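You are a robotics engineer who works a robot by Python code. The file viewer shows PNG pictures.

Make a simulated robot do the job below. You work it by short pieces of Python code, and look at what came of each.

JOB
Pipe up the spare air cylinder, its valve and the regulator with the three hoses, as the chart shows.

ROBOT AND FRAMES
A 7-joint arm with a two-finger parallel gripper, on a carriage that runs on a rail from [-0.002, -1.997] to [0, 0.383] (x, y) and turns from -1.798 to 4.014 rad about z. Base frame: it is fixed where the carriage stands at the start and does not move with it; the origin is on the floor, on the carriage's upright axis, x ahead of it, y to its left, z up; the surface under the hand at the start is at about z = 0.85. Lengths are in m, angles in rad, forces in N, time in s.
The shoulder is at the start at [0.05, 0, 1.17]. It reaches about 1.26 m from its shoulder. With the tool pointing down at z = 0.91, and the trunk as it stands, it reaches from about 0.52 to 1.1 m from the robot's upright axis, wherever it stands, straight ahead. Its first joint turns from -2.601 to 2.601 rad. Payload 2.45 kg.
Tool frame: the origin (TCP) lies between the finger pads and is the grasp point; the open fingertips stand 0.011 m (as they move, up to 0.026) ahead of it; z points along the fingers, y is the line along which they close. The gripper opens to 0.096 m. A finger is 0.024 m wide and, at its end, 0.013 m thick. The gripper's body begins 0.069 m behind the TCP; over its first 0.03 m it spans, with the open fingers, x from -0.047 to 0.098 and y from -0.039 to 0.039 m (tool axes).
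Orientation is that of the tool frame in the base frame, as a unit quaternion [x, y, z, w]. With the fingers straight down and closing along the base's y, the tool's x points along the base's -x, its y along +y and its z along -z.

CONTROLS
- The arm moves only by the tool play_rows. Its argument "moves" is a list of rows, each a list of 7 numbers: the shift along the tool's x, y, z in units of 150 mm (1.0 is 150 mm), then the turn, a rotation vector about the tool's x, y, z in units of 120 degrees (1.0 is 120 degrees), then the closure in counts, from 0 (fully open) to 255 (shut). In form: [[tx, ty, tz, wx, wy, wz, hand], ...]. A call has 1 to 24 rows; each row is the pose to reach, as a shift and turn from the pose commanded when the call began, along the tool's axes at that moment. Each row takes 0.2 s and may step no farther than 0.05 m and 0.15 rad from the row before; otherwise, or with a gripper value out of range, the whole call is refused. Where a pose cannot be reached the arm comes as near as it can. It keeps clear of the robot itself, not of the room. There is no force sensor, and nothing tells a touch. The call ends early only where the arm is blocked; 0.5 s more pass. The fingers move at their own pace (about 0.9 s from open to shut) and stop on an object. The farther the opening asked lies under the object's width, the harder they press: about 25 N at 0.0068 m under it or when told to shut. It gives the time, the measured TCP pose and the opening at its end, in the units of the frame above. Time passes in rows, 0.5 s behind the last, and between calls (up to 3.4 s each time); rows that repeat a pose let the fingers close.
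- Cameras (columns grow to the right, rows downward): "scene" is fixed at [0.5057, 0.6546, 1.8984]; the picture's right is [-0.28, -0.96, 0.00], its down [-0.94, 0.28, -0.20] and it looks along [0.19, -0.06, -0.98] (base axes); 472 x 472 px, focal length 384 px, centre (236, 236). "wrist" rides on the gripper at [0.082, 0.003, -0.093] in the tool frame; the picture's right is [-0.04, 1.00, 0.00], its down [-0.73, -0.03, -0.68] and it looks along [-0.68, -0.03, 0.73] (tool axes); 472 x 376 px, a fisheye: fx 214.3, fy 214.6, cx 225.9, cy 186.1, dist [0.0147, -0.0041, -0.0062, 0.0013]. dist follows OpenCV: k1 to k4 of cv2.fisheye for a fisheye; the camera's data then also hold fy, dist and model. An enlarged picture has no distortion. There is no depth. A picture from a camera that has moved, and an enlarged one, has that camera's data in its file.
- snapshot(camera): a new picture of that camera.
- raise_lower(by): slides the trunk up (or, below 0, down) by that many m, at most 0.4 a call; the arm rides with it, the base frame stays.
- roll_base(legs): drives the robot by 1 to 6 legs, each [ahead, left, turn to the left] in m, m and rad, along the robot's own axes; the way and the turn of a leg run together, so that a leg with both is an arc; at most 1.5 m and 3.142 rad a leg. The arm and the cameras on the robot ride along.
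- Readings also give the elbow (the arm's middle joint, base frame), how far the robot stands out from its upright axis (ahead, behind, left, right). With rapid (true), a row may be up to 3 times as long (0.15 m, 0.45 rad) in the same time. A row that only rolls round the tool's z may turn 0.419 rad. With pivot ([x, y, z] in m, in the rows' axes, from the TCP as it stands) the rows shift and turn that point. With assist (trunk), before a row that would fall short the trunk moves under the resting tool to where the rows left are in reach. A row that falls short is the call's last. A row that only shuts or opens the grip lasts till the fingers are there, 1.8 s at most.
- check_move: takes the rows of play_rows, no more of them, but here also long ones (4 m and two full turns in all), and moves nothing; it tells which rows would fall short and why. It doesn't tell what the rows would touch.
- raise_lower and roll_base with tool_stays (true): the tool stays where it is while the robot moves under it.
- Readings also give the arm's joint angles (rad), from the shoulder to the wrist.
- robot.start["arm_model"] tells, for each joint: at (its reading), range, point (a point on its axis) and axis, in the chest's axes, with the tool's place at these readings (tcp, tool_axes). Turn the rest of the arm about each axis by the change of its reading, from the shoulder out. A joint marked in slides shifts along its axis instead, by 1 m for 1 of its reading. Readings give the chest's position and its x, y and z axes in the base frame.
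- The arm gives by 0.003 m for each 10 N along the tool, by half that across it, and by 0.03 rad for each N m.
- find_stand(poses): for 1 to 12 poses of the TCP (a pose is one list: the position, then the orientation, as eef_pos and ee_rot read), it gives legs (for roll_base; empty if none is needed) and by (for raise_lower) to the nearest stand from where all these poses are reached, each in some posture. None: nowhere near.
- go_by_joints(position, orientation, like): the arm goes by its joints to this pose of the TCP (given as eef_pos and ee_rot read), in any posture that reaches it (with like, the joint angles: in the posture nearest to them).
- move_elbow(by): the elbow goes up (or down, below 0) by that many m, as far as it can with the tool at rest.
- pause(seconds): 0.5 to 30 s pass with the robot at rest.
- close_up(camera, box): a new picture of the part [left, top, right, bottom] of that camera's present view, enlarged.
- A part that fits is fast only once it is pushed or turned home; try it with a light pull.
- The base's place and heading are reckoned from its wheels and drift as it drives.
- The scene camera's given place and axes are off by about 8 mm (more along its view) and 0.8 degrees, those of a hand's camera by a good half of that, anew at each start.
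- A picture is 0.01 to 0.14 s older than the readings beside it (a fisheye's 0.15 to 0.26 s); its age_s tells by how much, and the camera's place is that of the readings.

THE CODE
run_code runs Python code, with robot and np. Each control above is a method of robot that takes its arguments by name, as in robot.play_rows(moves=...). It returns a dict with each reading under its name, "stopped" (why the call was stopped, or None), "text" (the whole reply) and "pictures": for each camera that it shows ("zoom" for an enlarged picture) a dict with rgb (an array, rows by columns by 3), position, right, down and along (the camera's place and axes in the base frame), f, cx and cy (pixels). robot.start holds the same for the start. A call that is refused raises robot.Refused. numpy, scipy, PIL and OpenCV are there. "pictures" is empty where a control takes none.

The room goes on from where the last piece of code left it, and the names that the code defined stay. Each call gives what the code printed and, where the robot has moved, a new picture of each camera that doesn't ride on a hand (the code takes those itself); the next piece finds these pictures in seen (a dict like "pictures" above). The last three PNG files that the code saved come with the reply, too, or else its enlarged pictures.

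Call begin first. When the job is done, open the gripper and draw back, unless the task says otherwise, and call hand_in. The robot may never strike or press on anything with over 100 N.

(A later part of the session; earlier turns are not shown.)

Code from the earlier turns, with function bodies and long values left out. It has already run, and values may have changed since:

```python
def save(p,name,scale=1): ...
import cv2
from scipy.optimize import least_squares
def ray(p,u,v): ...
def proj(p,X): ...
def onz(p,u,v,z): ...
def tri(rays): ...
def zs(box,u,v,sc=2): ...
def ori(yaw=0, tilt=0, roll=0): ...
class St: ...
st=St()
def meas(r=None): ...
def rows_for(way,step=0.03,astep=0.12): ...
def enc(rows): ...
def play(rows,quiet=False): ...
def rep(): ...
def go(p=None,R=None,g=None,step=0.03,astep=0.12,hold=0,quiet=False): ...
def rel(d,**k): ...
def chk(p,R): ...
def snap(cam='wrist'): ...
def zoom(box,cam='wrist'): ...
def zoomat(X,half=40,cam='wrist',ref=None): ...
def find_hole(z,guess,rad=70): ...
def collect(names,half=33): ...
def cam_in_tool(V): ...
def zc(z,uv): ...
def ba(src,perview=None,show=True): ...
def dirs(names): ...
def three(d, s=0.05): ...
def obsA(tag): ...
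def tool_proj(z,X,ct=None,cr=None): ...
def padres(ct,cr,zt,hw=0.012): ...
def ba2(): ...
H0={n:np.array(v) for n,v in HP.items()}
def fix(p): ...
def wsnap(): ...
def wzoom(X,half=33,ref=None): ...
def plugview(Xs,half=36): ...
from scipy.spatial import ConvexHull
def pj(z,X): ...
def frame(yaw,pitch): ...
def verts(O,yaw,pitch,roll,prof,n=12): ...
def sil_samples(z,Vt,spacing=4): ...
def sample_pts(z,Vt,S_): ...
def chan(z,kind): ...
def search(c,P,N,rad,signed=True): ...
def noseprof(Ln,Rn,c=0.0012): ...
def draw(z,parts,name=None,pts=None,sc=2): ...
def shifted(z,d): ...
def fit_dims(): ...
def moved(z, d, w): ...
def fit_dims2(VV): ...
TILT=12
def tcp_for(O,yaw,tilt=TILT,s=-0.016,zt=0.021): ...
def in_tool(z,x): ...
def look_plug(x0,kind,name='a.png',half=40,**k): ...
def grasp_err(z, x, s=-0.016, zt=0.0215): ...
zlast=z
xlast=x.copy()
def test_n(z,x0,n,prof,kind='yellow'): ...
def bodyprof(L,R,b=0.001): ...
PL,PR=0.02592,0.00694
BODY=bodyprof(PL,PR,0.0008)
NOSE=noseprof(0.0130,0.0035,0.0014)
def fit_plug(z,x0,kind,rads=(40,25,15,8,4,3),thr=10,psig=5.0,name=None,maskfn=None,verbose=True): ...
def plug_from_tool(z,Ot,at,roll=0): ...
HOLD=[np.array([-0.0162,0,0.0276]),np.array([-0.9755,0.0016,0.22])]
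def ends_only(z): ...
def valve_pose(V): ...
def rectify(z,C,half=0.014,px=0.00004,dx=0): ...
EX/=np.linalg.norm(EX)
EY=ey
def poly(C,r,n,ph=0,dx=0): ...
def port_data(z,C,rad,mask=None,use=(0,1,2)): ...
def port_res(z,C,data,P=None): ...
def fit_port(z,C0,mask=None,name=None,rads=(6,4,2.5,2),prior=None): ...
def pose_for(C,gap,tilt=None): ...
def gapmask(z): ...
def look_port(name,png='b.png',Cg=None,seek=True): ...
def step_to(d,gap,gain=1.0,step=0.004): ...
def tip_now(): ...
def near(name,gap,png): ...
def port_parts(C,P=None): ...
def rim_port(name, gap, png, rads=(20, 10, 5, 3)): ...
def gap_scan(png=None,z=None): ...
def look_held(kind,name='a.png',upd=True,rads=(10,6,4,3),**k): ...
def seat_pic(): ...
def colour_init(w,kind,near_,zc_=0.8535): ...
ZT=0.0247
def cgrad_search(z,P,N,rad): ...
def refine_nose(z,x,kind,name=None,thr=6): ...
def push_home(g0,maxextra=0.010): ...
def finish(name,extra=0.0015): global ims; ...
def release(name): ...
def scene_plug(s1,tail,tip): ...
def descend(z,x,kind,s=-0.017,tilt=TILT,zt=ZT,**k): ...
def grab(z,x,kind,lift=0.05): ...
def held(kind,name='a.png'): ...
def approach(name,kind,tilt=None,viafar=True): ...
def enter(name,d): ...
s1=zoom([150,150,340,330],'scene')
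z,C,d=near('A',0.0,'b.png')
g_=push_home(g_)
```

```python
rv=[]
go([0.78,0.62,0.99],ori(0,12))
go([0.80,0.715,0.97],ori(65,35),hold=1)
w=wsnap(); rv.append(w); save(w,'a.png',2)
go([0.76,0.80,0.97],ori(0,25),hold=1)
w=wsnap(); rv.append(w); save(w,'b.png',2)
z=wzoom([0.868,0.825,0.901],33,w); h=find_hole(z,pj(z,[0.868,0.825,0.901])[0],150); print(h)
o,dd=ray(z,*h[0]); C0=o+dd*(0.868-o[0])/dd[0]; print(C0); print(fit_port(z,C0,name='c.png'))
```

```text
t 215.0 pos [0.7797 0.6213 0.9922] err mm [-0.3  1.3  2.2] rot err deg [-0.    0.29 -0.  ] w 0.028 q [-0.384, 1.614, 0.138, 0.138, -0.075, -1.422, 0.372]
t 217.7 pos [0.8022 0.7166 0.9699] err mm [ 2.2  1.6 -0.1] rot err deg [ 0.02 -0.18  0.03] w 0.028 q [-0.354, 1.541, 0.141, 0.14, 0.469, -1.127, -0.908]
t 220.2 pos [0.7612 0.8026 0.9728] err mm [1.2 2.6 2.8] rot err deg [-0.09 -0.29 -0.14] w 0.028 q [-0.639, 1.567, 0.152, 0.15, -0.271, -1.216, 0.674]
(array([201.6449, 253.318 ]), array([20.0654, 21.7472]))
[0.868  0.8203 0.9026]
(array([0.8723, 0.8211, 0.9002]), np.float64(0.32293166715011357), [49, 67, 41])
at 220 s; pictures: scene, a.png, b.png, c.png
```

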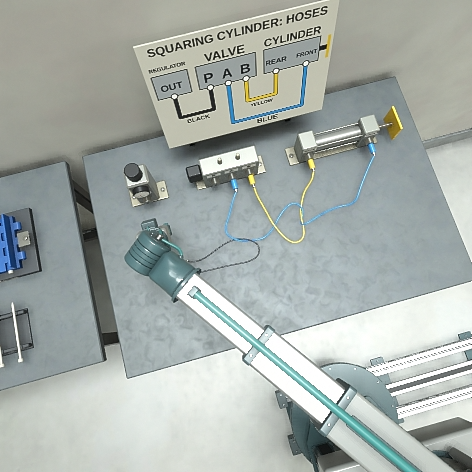

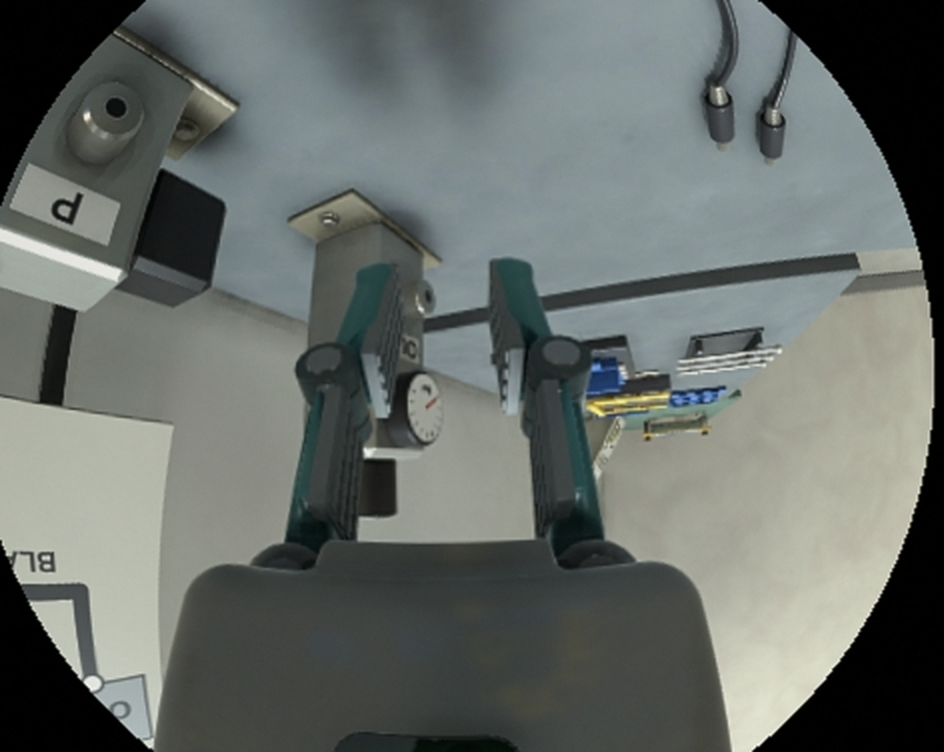

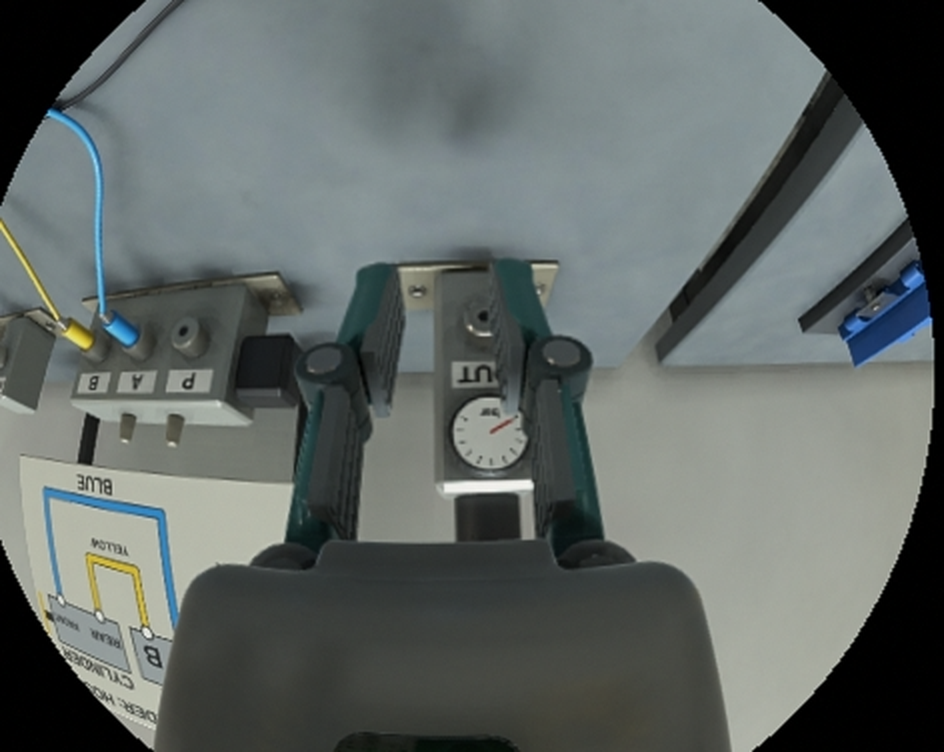

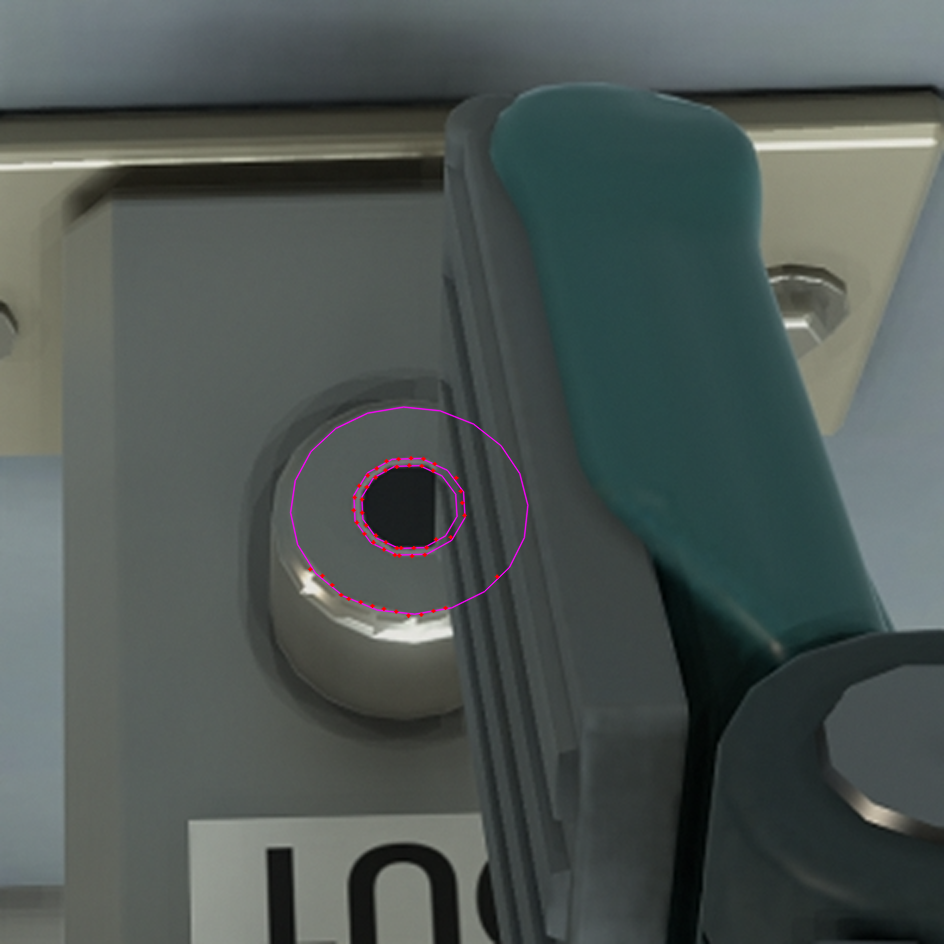

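```python
wa,wb=rv
def ony(p,u,v,y):
    o,d=ray(p,u/2,v/2); return o+d*(y-o[1])/d[1]
def onx(p,u,v,x):
    o,d=ray(p,u/2,v/2); return o+d*(x-o[0])/d[0]
Ho=ony(wa,428,298,0.821); print('hole',Ho,tri([ray(wa,428/2,298/2),ray(wb,484/2,317/2)]))
G=ony(wa,426,408,0.821); print('gauge centre',G,tri([ray(wa,426/2,408/2),ray(wb,491/2,433/2)]))
print('gauge top/bot',onx(wb,491,472,G[0]),onx(wb,491,395,G[0]))
print('body top front',onx(wb,485,482,0.889),onx(wb,485,493,0.893))
print('knob',ony(wa,397,462,0.815),ony(wa,397,515,0.815))
H0['OUT']=np.array([0.8715,0.821,0.901])
for tl in (12,16,20,24):
    R=ori(0,tl); Ot=np.array([-0.019*np.cos(np.radians(tl)),0,0.0247+0.019*np.sin(np.radians(tl))]); p=H0['OUT']-R.apply(Ot)
    print(tl,[ (p+R.apply(c))[[0,2]].round(3) for c in ([-0.047,0,-0.069],[-0.047,0,-0.099],[-0.02,0,-0.03],[0.098,0,-0.069])])
```

```text
hole [0.8665 0.821  0.9051] (array([0.8659, 0.8204, 0.9048]), [0.0007114892946754459, 0.0007114892946755578])
gauge centre [0.8685 0.821  0.97  ] (array([0.8684, 0.8209, 0.9699]), [7.544254081051172e-05, 7.544254081074421e-05])
gauge top/bot [0.8685 0.8201 0.9899] [0.8685 0.8219 0.9493]
body top front [0.889  0.8178 0.992 ] [0.893  0.8178 0.9976]
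knob [0.8841 0.815  0.9996] [0.8847 0.815  1.029 ]
12 [array([0.879, 1.002]), array([0.873, 1.032]), array([0.861, 0.959]), array([0.737, 0.972])]
16 [array([0.872, 1.004]), array([0.864, 1.033]), array([0.857, 0.959]), array([0.732, 0.964])]
20 [array([0.865, 1.005]), array([0.854, 1.033]), array([0.853, 0.959]), array([0.728, 0.956])]
24 [array([0.857, 1.006]), array([0.845, 1.033]), array([0.849, 0.959]), array([0.725, 0.947])]
at 220 s; pictures: none, as the robot has not moved
```

```python
O,yw=scene_plug(s1,(190,580),(106,601)); O=O+[-0.006,0.004,0]; print(O,yw)
O2,yw2=scene_plug(s1,(168,638),(88,667)); O2=O2+[-0.006,0.004,0]; print(O2,yw2)
p,R=tcp_for(O,yw,zt=ZT)
go([0.72,0.79,0.98],ori(20,12)); go(p+[0,0,0.09],R); go(p+[0,0,0.04],R,hold=1)
w=wsnap(); save(w,'b.png',2)
x0=np.r_[O,np.radians(yw),0,0]
z=wzoom(O-0.01*frame(x0[3],0)[0],40); draw(z,[verts(x0[:3],*x0[3:],BODY)],'c.png')
z,x=look_plug(x0,'dark',thr=4)
```

```text
[0.6848 0.7933 0.8535] 87.82208250363372
[0.654  0.8117 0.8535] 93.7313392131514
t 221.5 pos [0.7186 0.791  0.9804] err mm [-1.4  1.   0.4] rot err deg [ 0.05 -0.35 -0.08] w 0.028 q [-0.604, 1.6, 0.147, 0.147, -0.052, -1.391, 0.244]
t 224.3 pos [0.6833 0.7733 0.9683] err mm [-0.7449  1.1226  0.6398] rot err deg [0.01 0.05 0.15] w 0.028 q [-0.545, 1.583, 0.136, 0.136, 0.178, -1.471, -1.012]
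t 225.3 pos [0.6819 0.7721 0.9177] err mm [-2.1449 -0.0774  0.0398] rot err deg [0.02 0.06 0.07] w 0.028 q [-0.545, 1.517, 0.136, 0.136, 0.182, -1.405, -1.023]
plug [0.6858 0.7988 0.8475] [96.7  3.8  7.4] err 0.106 n 137
at 225 s; pictures: scene, b.png, c.png, a.png
```

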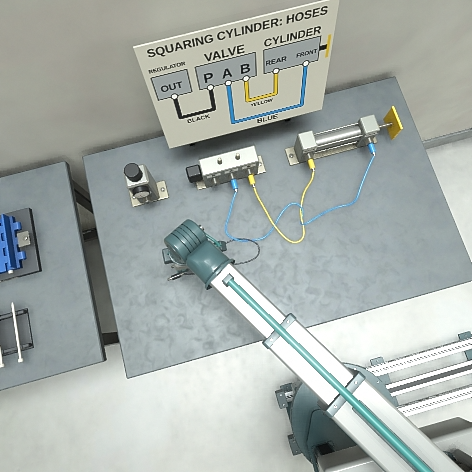

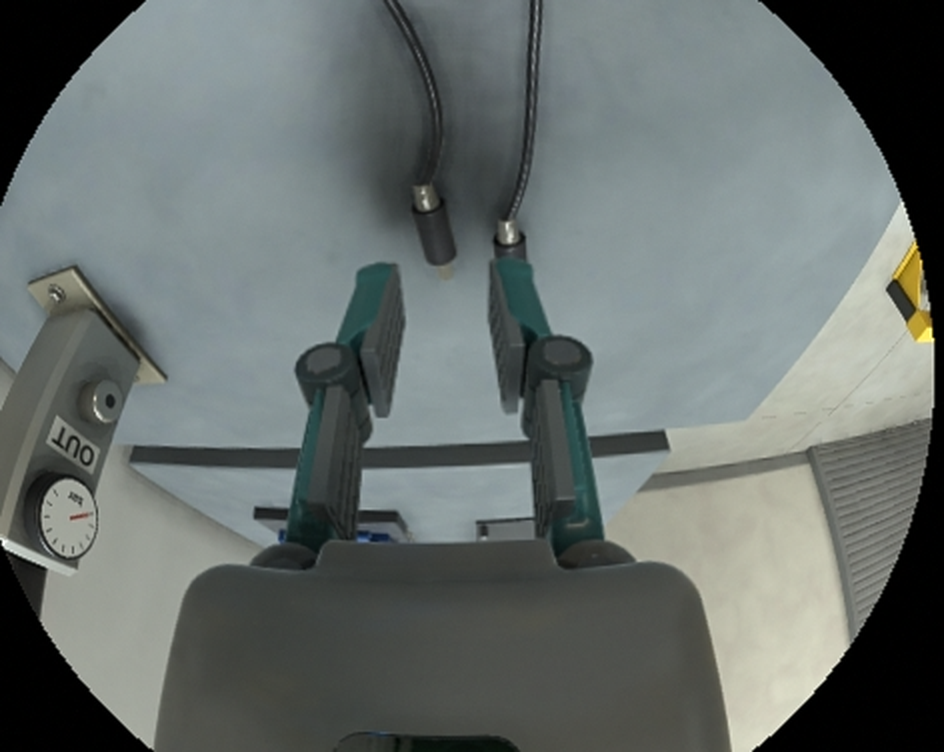

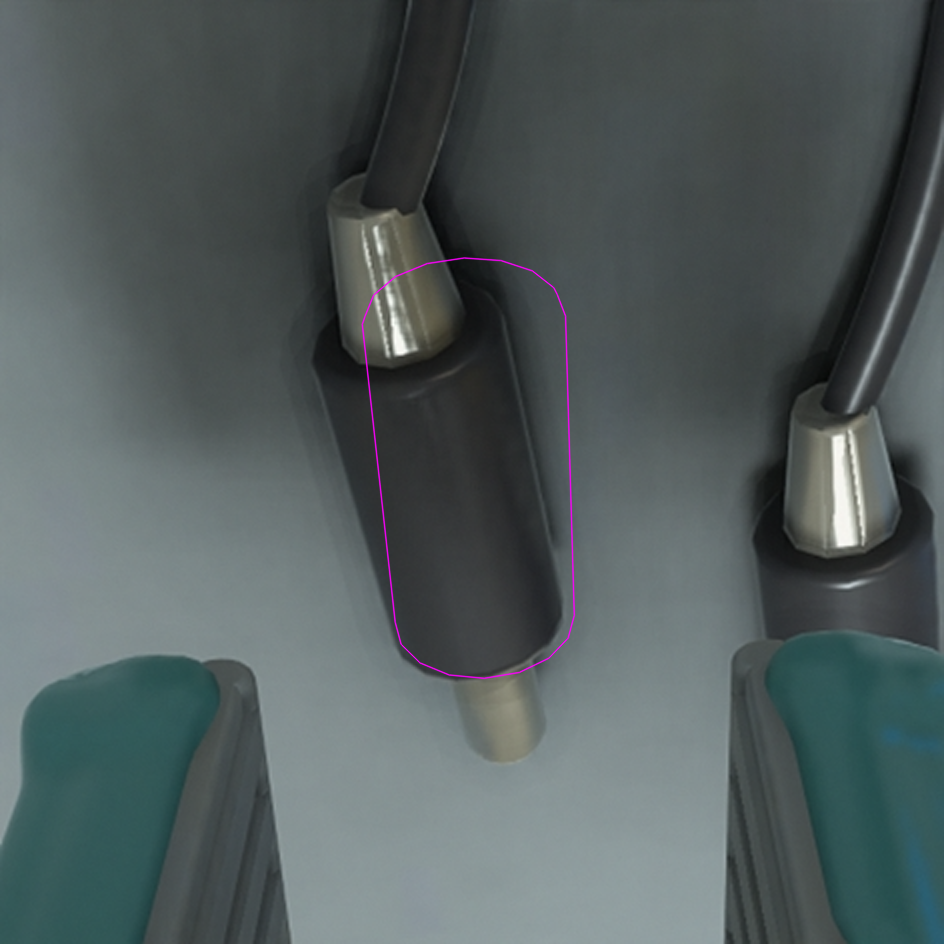

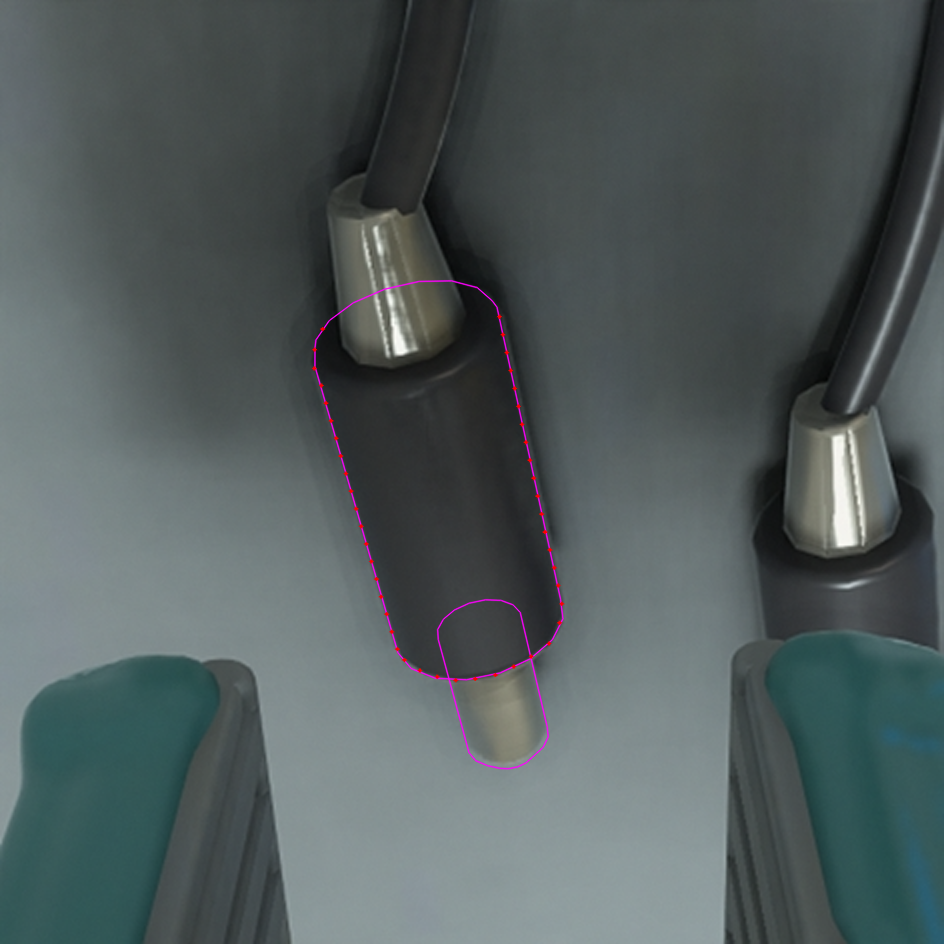

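```python
xl=fit_plug(zlast,xlast,'yellow')
def tailverts(x,T,n=10):
    return verts(x[:3],x[3],x[4],x[6] if len(x)>6 else x[5],[(-PL,T[0]),(-PL-T[2],T[1])],n)
def tail_data(z,x,T,rad,n=10,thr=4):
    Vt=tailverts(x,T,n); S_=sil_samples(z,Vt,2); P=sample_pts(z,Vt,S_)
    Q,g=cgrad_search(z,P,S_[:,3:5],rad)
    top=(S_[:,0]>=n)&(S_[:,1]>=n)      # the far arc, where the hose leaves
    m=(g>thr)&~top
    return S_[m],Q[m]
for n in (8,10,12):
    best=None
    for r in np.arange(4)*2*np.pi/n/4:
        T=np.array([0.0044,0.0031,0.010]); xx=np.r_[xl,r]
        for rad in (8,4,3):
            S_,Q=tail_data(zlast,xx,T,rad,n)
            f=lambda p:np.r_[((sample_pts(zlast,tailverts(np.r_[xl,p[2]],[p[0],p[1],0.010],n),S_)-Q)*S_[:,3:5]).sum(1)]
            s=least_squares(f,[T[0],T[1],xx[6]],loss='cauchy',f_scale=0.5,x_scale=[1e-4,1e-4,0.1]); T[:2]=s.x[:2]; xx[6]=s.x[2]
        e=np.mean(np.minimum(s.fun**2,1))
        if best is None or e<best[0]: best=(e,T.copy(),xx.copy())
    print(n,best[0],best[1],np.degrees(best[2][5:]))
    if n==10: TAIL=best[1]; xx10=best[2]
im=cv2.resize(np.asarray(zlast['rgb']).astype(np.uint8),None,fx=2,fy=2,interpolation=cv2.INTER_CUBIC)
draw(zlast,[tailverts(xx10,TAIL)],'a.png')
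```

```text
plug [0.7678 0.6553 0.8508] [64.  -1.   6.8] err 0.013 n 177
8 0.2786090196444911 [0.0045 0.003  0.01  ] [ 6.8251 30.7429]
10 0.2277044268973717 [0.0044 0.003  0.01  ] [  6.8251 -11.9512]
12 0.2522481913183287 [0.0044 0.003  0.01  ] [ 6.8251 18.5371]
at 225 s; pictures: a.png
```

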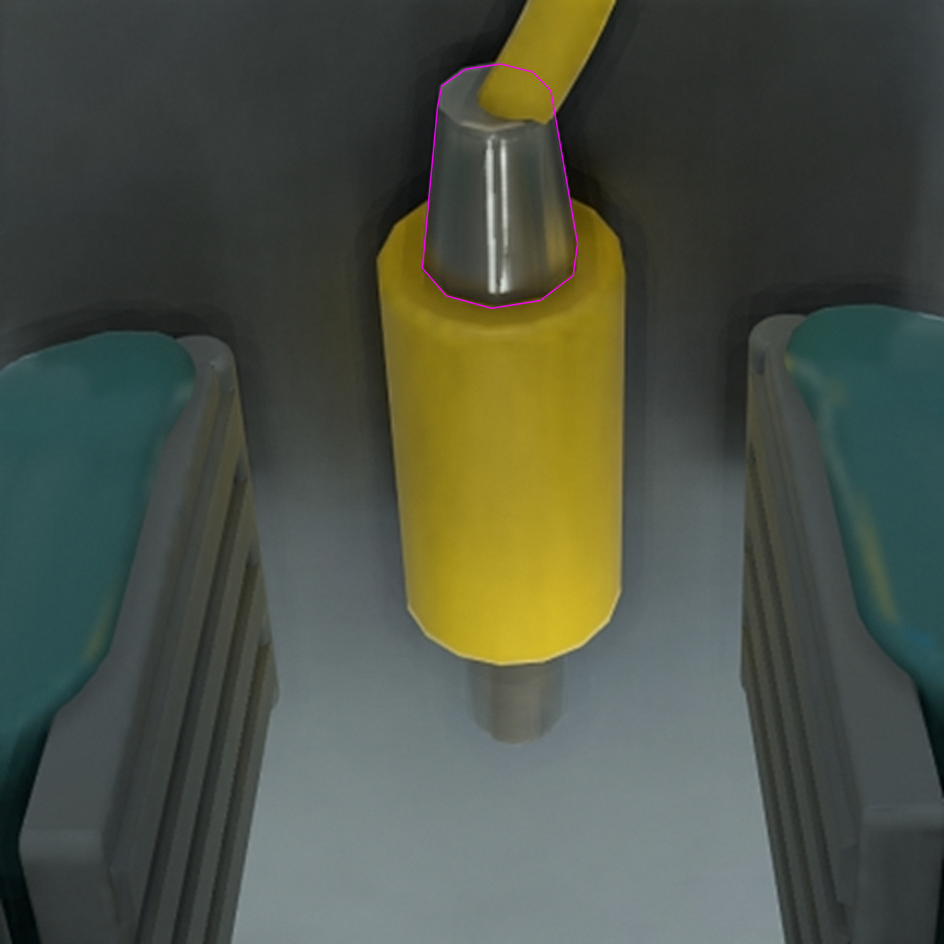

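```python
def fit_black(z,x0,p0,psig=0.4,name='a.png',rads=(10,6,4,3)):
    XS=[0.001]*3+[0.02]*2+[0.1,0.1]
    def run(x,rads):
        for rad in rads:
            St_,Qt=tail_data(z,x,TAIL,rad)
            Vb=verts(x[:3],*x[3:6],BODY); Sb=sil_samples(z,Vb,2); P=sample_pts(z,Vb,Sb)
            Qb,g=search(chan(z,'dark'),P,Sb[:,3:5],rad); m=(g>4)&(Sb[:,0]>=48)&(Sb[:,1]>=48); Sb,Qb=Sb[m],Qb[m]
            Vn=verts(x[:3],*x[3:6],NOSE); Sn=sil_samples(z,Vn,2); P=sample_pts(z,Vn,Sn)
            Pb=pj(z,Vb); hb=Pb[ConvexHull(Pb).vertices].astype(np.float32)
            out=np.array([cv2.pointPolygonTest(hb,(float(u),float(v)),True)<-5 for u,v in P])
            Qn,g=cgrad_search(z,P,Sn[:,3:5],rad); m=out&(g>2); Sn,Qn=Sn[m],Qn[m]
            def f(x):
                return np.r_[((sample_pts(z,tailverts(x,TAIL),St_)-Qt)*St_[:,3:5]).sum(1),
                             0.7*((sample_pts(z,verts(x[:3],*x[3:6],BODY),Sb)-Qb)*Sb[:,3:5]).sum(1),
                             ((sample_pts(z,verts(x[:3],*x[3:6],NOSE),Sn)-Qn)*Sn[:,3:5]).sum(1),
                             np.full(8,(x[4]-p0)/np.radians(psig)*0.3)]
            s=least_squares(f,x,loss='soft_l1' if rad>5 else 'cauchy',f_scale=max(0.6,rad/5),x_scale=XS,max_nfev=30); x=s.x
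        return x,np.mean(np.minimum(s.fun**2,1)),np.vstack([Qt,Qb,Qn])
    x=np.r_[x0[:4],p0,x0[5],0.]
    x,_,_=run(x,rads[:2])
    c=[run(np.r_[x[:5],np.radians(rb),np.radians(rt)],rads[2:]) for rb in (0,11) for rt in (0,12,24)]
    x,e,Q=min(c,key=lambda t:t[1])
    print('black',x[:3],np.degrees(x[3:]).round(1),'err',round(e,3),len(Q))
    if name: draw(z,[verts(x[:3],*x[3:6],BODY),verts(x[:3],*x[3:6],NOSE),tailverts(x,TAIL)],name,pts=Q[::3])
    return x[:6]
_look=look_plug
def look_plug(x0,kind,name='a.png',half=40,**k):
    if kind!='black': return _look(x0,kind,name,half,**k)
    a,_,_=frame(x0[3],0); z=wzoom(np.array(x0[:3])-0.012*a,44)
    x=fit_plug(z,np.r_[x0[:4],0,0],'dark',thr=4,psig=0.5,verbose=False,rads=(30,20,12,8,4,3))
    return z,fit_black(z,x,np.radians(-0.4),name=name)
z,x=look_plug(x,'black','b.png'); e=grasp_err(z,x,-0.017,ZT); print(e*1000)
go(st.p+e+[0,0,0.018],ori(np.degrees(x[3]),TILT),step=0.012,hold=1)
z,x=look_plug(x,'black'); print(grasp_err(z,x,-0.017,ZT)*1000); save(wsnap(),'c.png',2)
```

```text
black [0.6854 0.7954 0.8511] [96.1 -0.9 36.9 -8.1] err 0.223 180
[  5.2188   1.0932 -42.8279]
t 226.3 pos [0.689  0.7746 0.8925] err mm [-0.2637  1.3294 -0.3324] rot err deg [ 0.11 -0.07  0.02] w 0.028 q [-0.538, 1.484, 0.143, 0.143, 0.195, -1.4, -1.178]
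black [0.6853 0.796  0.8516] [ 97.3  -1.2 -10.3  30.3] err 0.21 209
[ -1.2722  -0.1495 -16.3179]
at 226 s; pictures: scene, b.png, a.png, c.png
```

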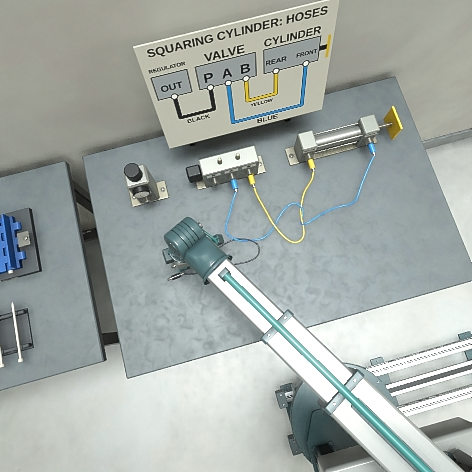

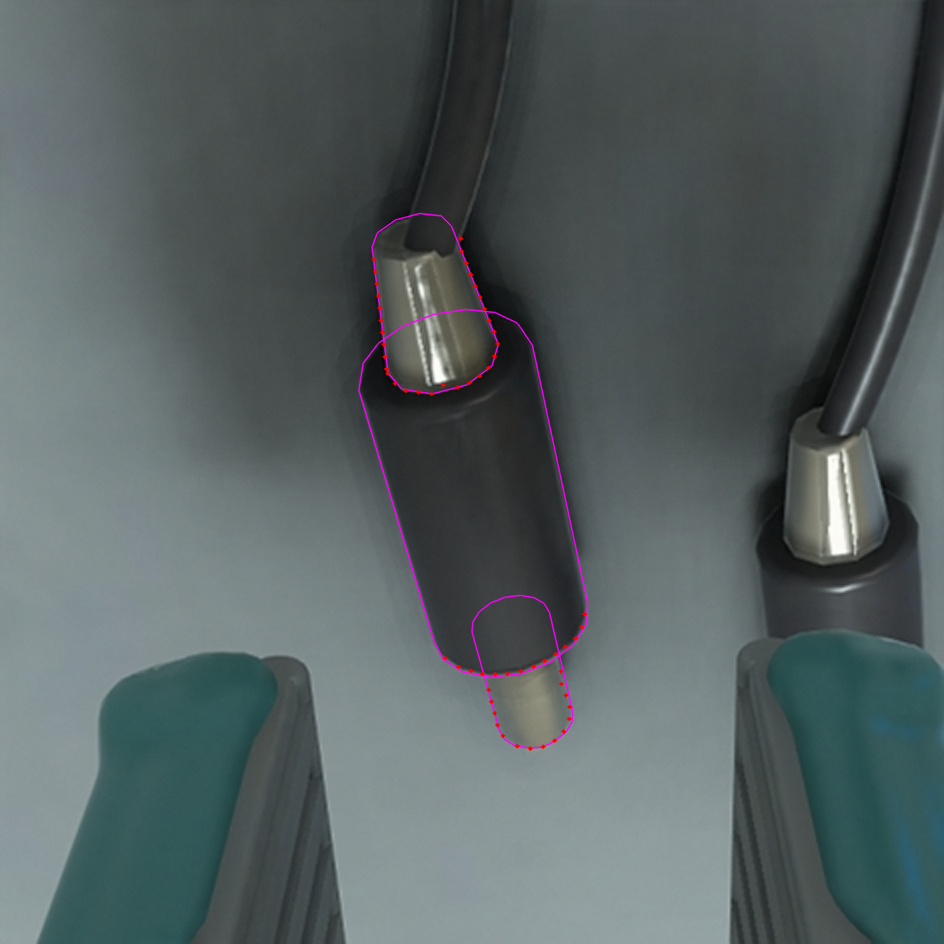

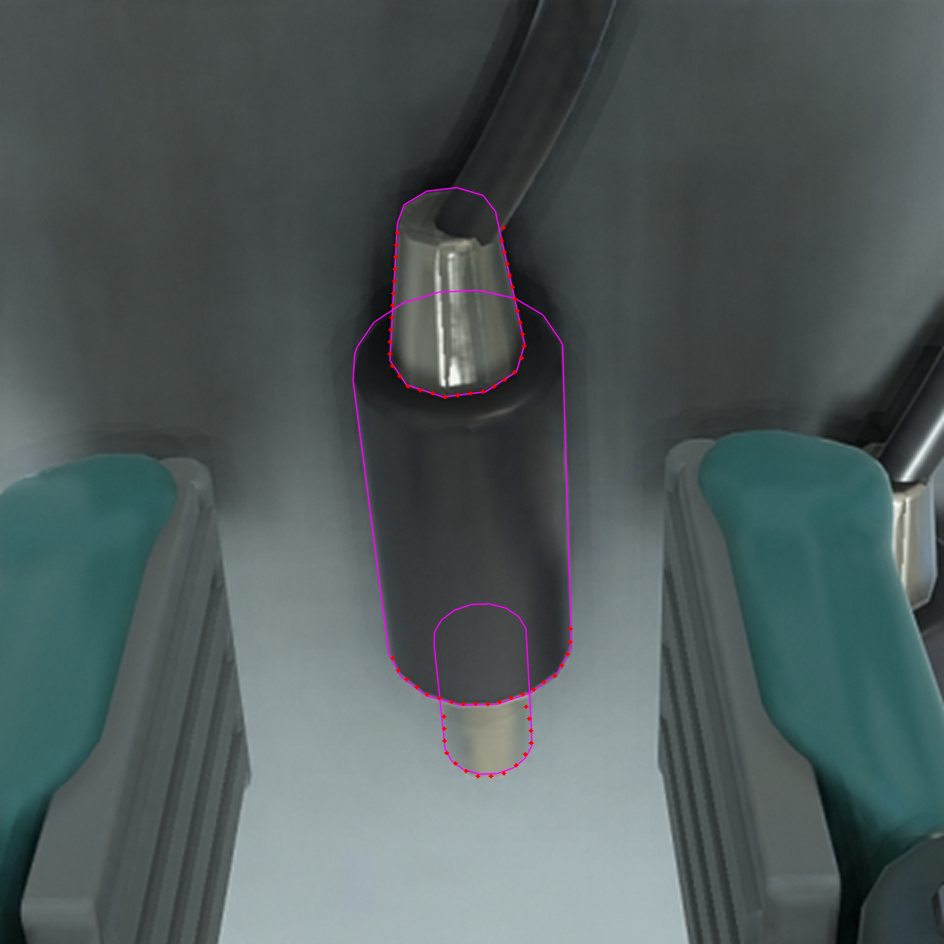

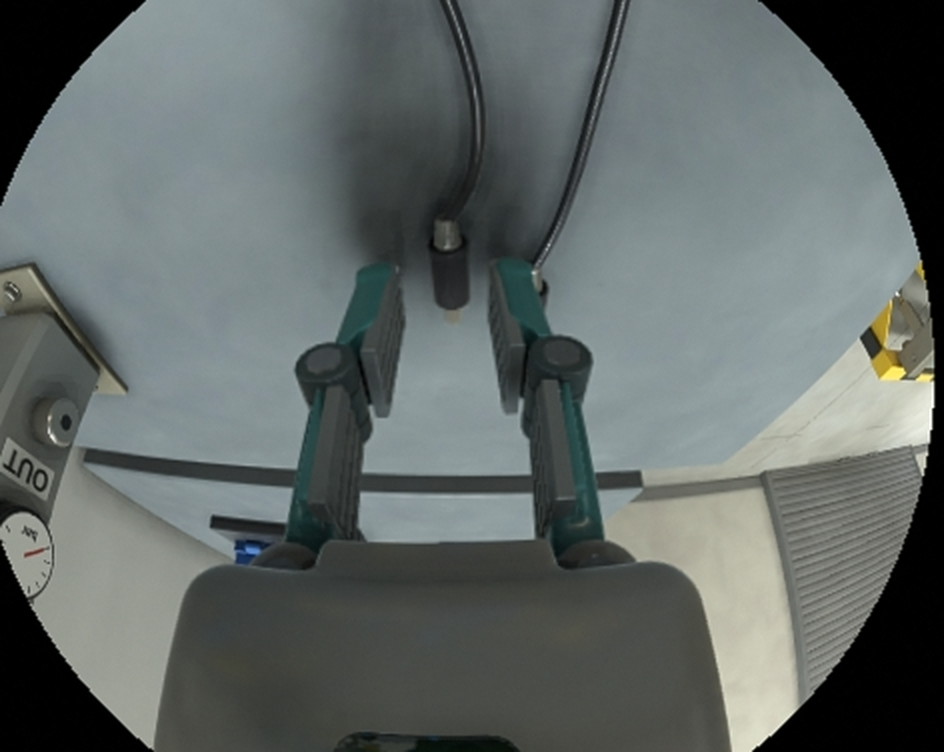

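```python
rep()
w=wsnap(); a,l,_=frame(x[3],0)
for uv in [(536,268),(537,285),(555,235)]:
    X=onz(w,uv[0]/2,uv[1]/2,x[2])-x[:3]; print('s,lat mm',round(X@a*1000,1),round(X@l*1000,1))
go(g=197,hold=1)
z,x=look_plug(x,'black'); print(grasp_err(z,x,-0.017,ZT)*1000)
w=wsnap(); save(fix(zoom([200,95,300,195])),'b.png',2)
```

```text
t 226.3 pos [0.689  0.7746 0.8925] err mm [-0.2637  1.3294 -0.3324] rot err deg [ 0.11 -0.07  0.02] w 0.028 q [-0.538, 1.484, 0.143, 0.143, 0.195, -1.4, -1.178]
s,lat mm -12.9 30.2
s,lat mm -4.6 31.2
s,lat mm -27.3 35.5
t 227.0 pos [0.6889 0.7745 0.8925] err mm [-0.3637  1.2294 -0.3324] rot err deg [0.11 0.07 0.29] w 0.0222 q [-0.538, 1.484, 0.143, 0.143, 0.195, -1.401, -1.18]
black [0.685  0.7962 0.8539] [ 96.   -1.3 -10.3  29.6] err 0.213 211
[ -1.8489  -0.0039 -13.9636]
at 227 s; pictures: scene, a.png, b.png
```

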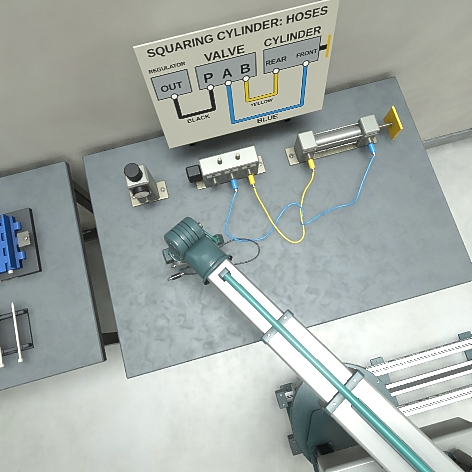

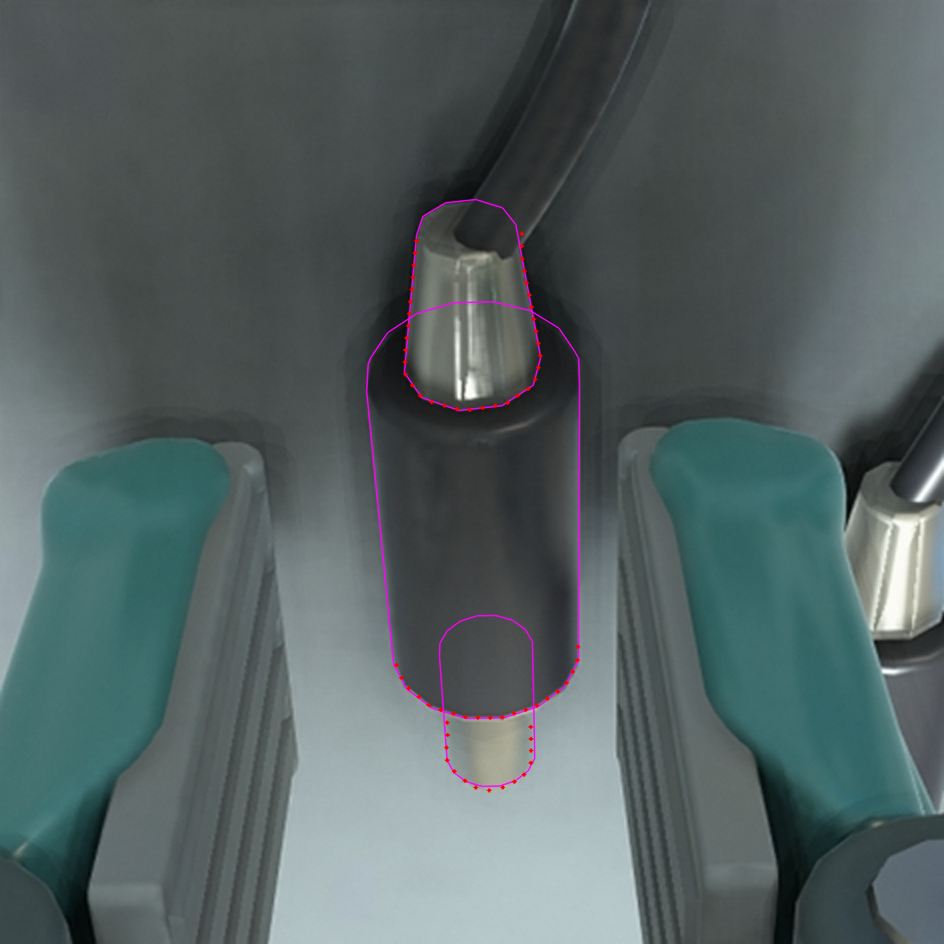

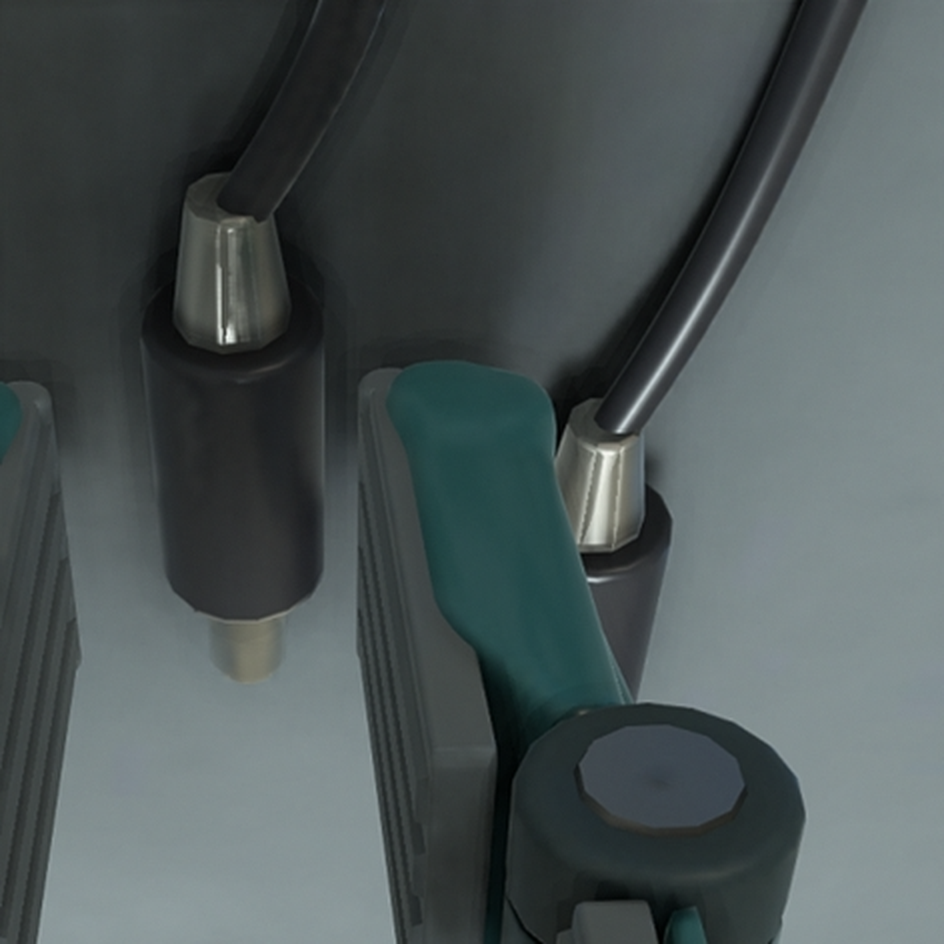

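```python
a,l,_=frame(np.radians(96.5),0)
for above,stp in ((0.007,0.004),(0.003,0.002),(0.0006,0.002)):
    e=grasp_err(z,x,-0.017,ZT)-0.0012*l; e[2]=min(e[2]+above,0)
    go(st.p+e,step=stp,hold=1)
    z,x=look_plug(x,'black'); print('to go',(grasp_err(z,x,-0.017,ZT)*1000).round(1))
save(fix(zoom([180,95,290,205])),'b.png',2)
```

```text
t 227.8 pos [0.6876 0.7756 0.8857] err mm [-1.0071  2.1975 -0.1687] rot err deg [0.03 0.15 0.29] w 0.0222 q [-0.539, 1.475, 0.145, 0.143, 0.195, -1.391, -1.18]
black [0.6839 0.7972 0.8523] [96.  -1.2 -9.4 28.8] err 0.212 217
to go [-1.  -0.3 -9.1]
t 228.9 pos [0.6886 0.7747 0.8806] err mm [-0.2464  1.4835  0.8678] rot err deg [0.11 0.07 0.29] w 0.0222 q [-0.538, 1.468, 0.145, 0.143, 0.197, -1.384, -1.183]
black [0.6852 0.7933 0.857 ] [95.6 -0.9  3.7 49.1] err 0.303 150
to go [-1.3 -3.2  0.6]
t 229.7 pos [0.6884 0.7714 0.8795] err mm [-0.331   1.2839 -0.2322] rot err deg [0.11 0.07 0.29] w 0.0222 q [-0.536, 1.466, 0.143, 0.141, 0.197, -1.384, -1.185]
black [0.6848 0.7947 0.8544] [95.9 -1.4 13.9 28.7] err 0.202 215
to go [-1.   1.3 -0.7]
at 230 s; pictures: scene, a.png, b.png
```

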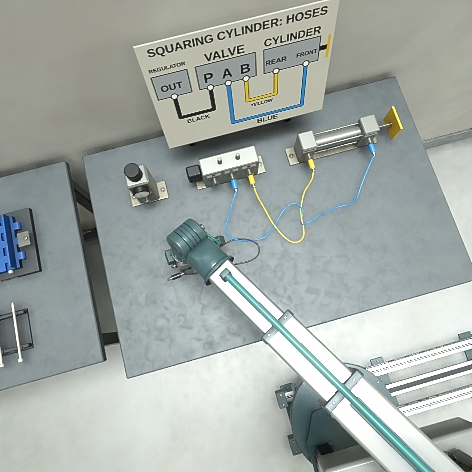

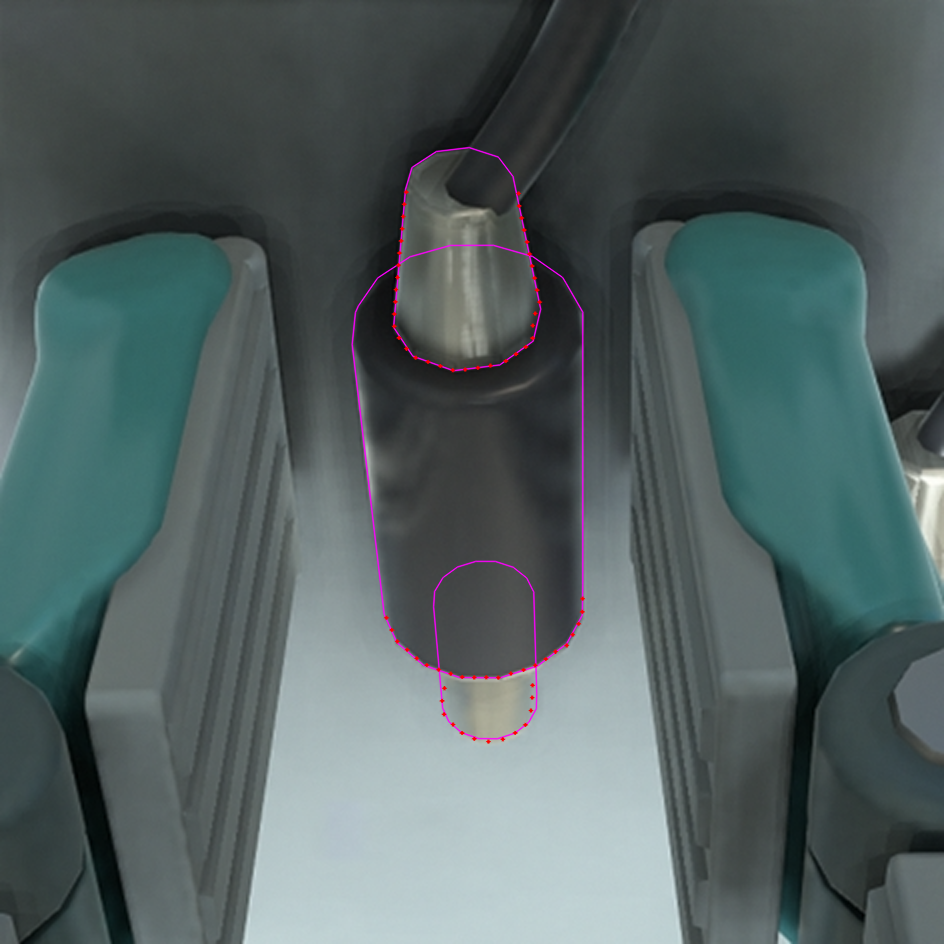

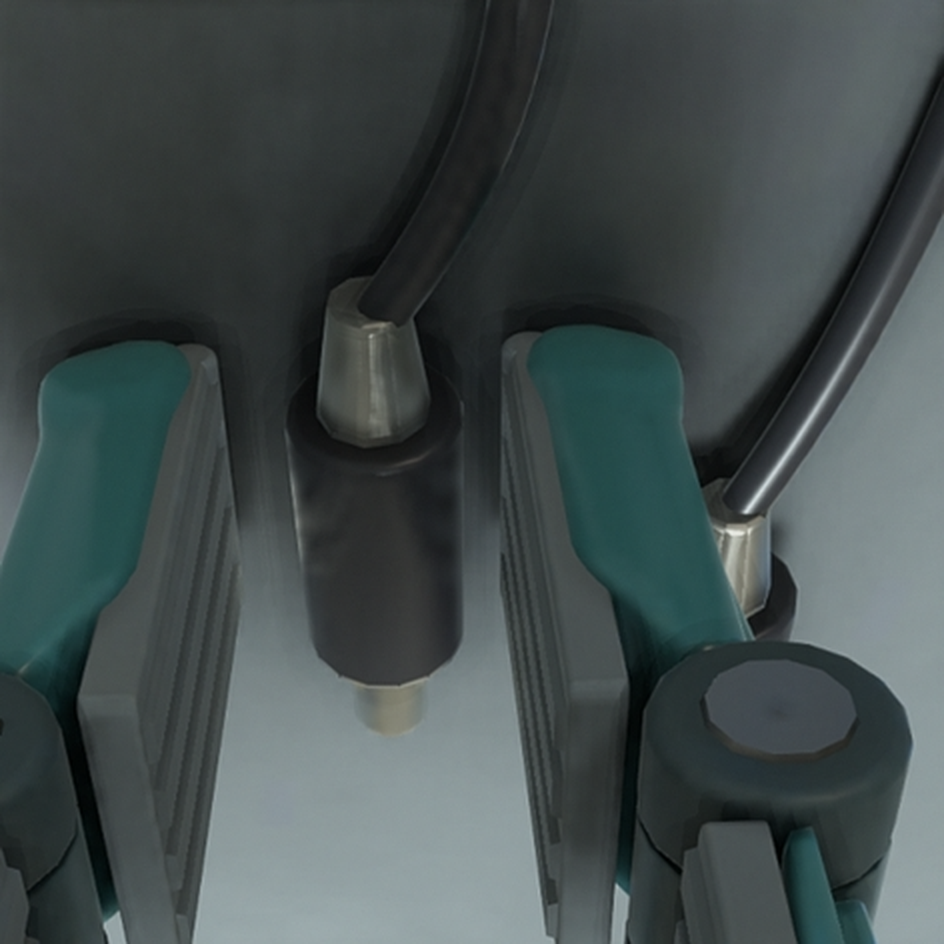

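```python
_search=search
def search(c,P,N,rad,signed=True):
    Q,g=_search(c,P,N,rad,signed)
    if BLACKRIM[0] and c.mean()<0 and signed: Q=Q+0.9*N     # the bright rim lies inside the dark sleeve's outline
    return Q,g
BLACKRIM=[False]
_fb=fit_black
def fit_black(*a,**k):
    BLACKRIM[0]=True
    try: return _fb(*a,**k)
    finally: BLACKRIM[0]=False
def relook_black(x,name='a.png'):
    a,_,_=frame(x[3],0); z=wzoom(np.array(x[:3])-0.012*a,44)
    return z,fit_black(z,x,np.radians(-0.4),name=name,rads=(14,8,4,3))
z,x=relook_black(x,None); e=grasp_err(z,x,-0.017,ZT); print(e*1000)
rel([0,0,float(np.clip(e[2],-0.002,-0.0005))],hold=1)
z,x=relook_black(x,'b.png'); print(grasp_err(z,x,-0.017,ZT)*1000)
HOLD[:]=in_tool(z,x); print(HOLD); PRE=[h.copy() for h in HOLD]
def held_black(name='a.png'):
    z=fix(zoom([184,106,272,194])); at=PRE[1]*[1,0,1]; at/=np.linalg.norm(at); Ot=HOLD[0].copy(); Ot[1]=-0.0003
    x0=plug_from_tool(z,Ot,at); x=fit_black(z,x0,x0[4],psig=0.5,name=name,rads=(16,8,4,3))
    Ot,at=in_tool(z,x); print('in tool mm',(Ot*1000).round(2),'tip',((Ot+0.013*at)*1000).round(2),'tilt',np.degrees(np.arcsin(at[2])).round(2),'side',np.degrees(np.arcsin(at[1])).round(2))
    HOLD[:]=[Ot,at]; return z,x
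go(g=255,hold=1); rel([0,0,0.05],step=0.01,hold=1)
z,x=held_black()
```

```text
black [0.6849 0.7942 0.8549] [95.9 -1.6 13.5 26.2] err 0.163 215
[-0.911   0.7947 -0.2105]
t 230.3 pos [0.6891 0.7717 0.8783] err mm [ 0.369   1.5839 -0.9322] rot err deg [0.11 0.07 0.29] w 0.0222 q [-0.534, 1.464, 0.143, 0.143, 0.197, -1.382, -1.187]
black [0.6857 0.7961 0.8551] [95.9 -1.6 13.7 26.8] err 0.171 203
[-0.8954  2.6512  0.668 ]
[array([-0.0193,  0.0005,  0.0286]), array([-0.9717, -0.0043,  0.2362])]
t 231.3 pos [0.6889 0.7717 0.8785] err mm [ 0.169   1.5839 -0.7322] rot err deg [0.11 0.07 0.29] w 0.014 q [-0.534, 1.464, 0.143, 0.143, 0.197, -1.382, -1.187]
t 232.8 pos [0.6901 0.7703 0.9294] err mm [1.369  0.1839 0.1678] rot err deg [0.11 0.07 0.29] w 0.014 q [-0.534, 1.532, 0.141, 0.141, 0.195, -1.449, -1.173]
black [0.6872 0.7953 0.9061] [95.8 -0.9  9.8 24.8] err 0.154 159
in tool mm [-19.54  -0.16  28.3 ] tip [-32.2   -0.21  31.21] tilt 12.96 side -0.22
at 233 s; pictures: scene, b.png, a.png
```

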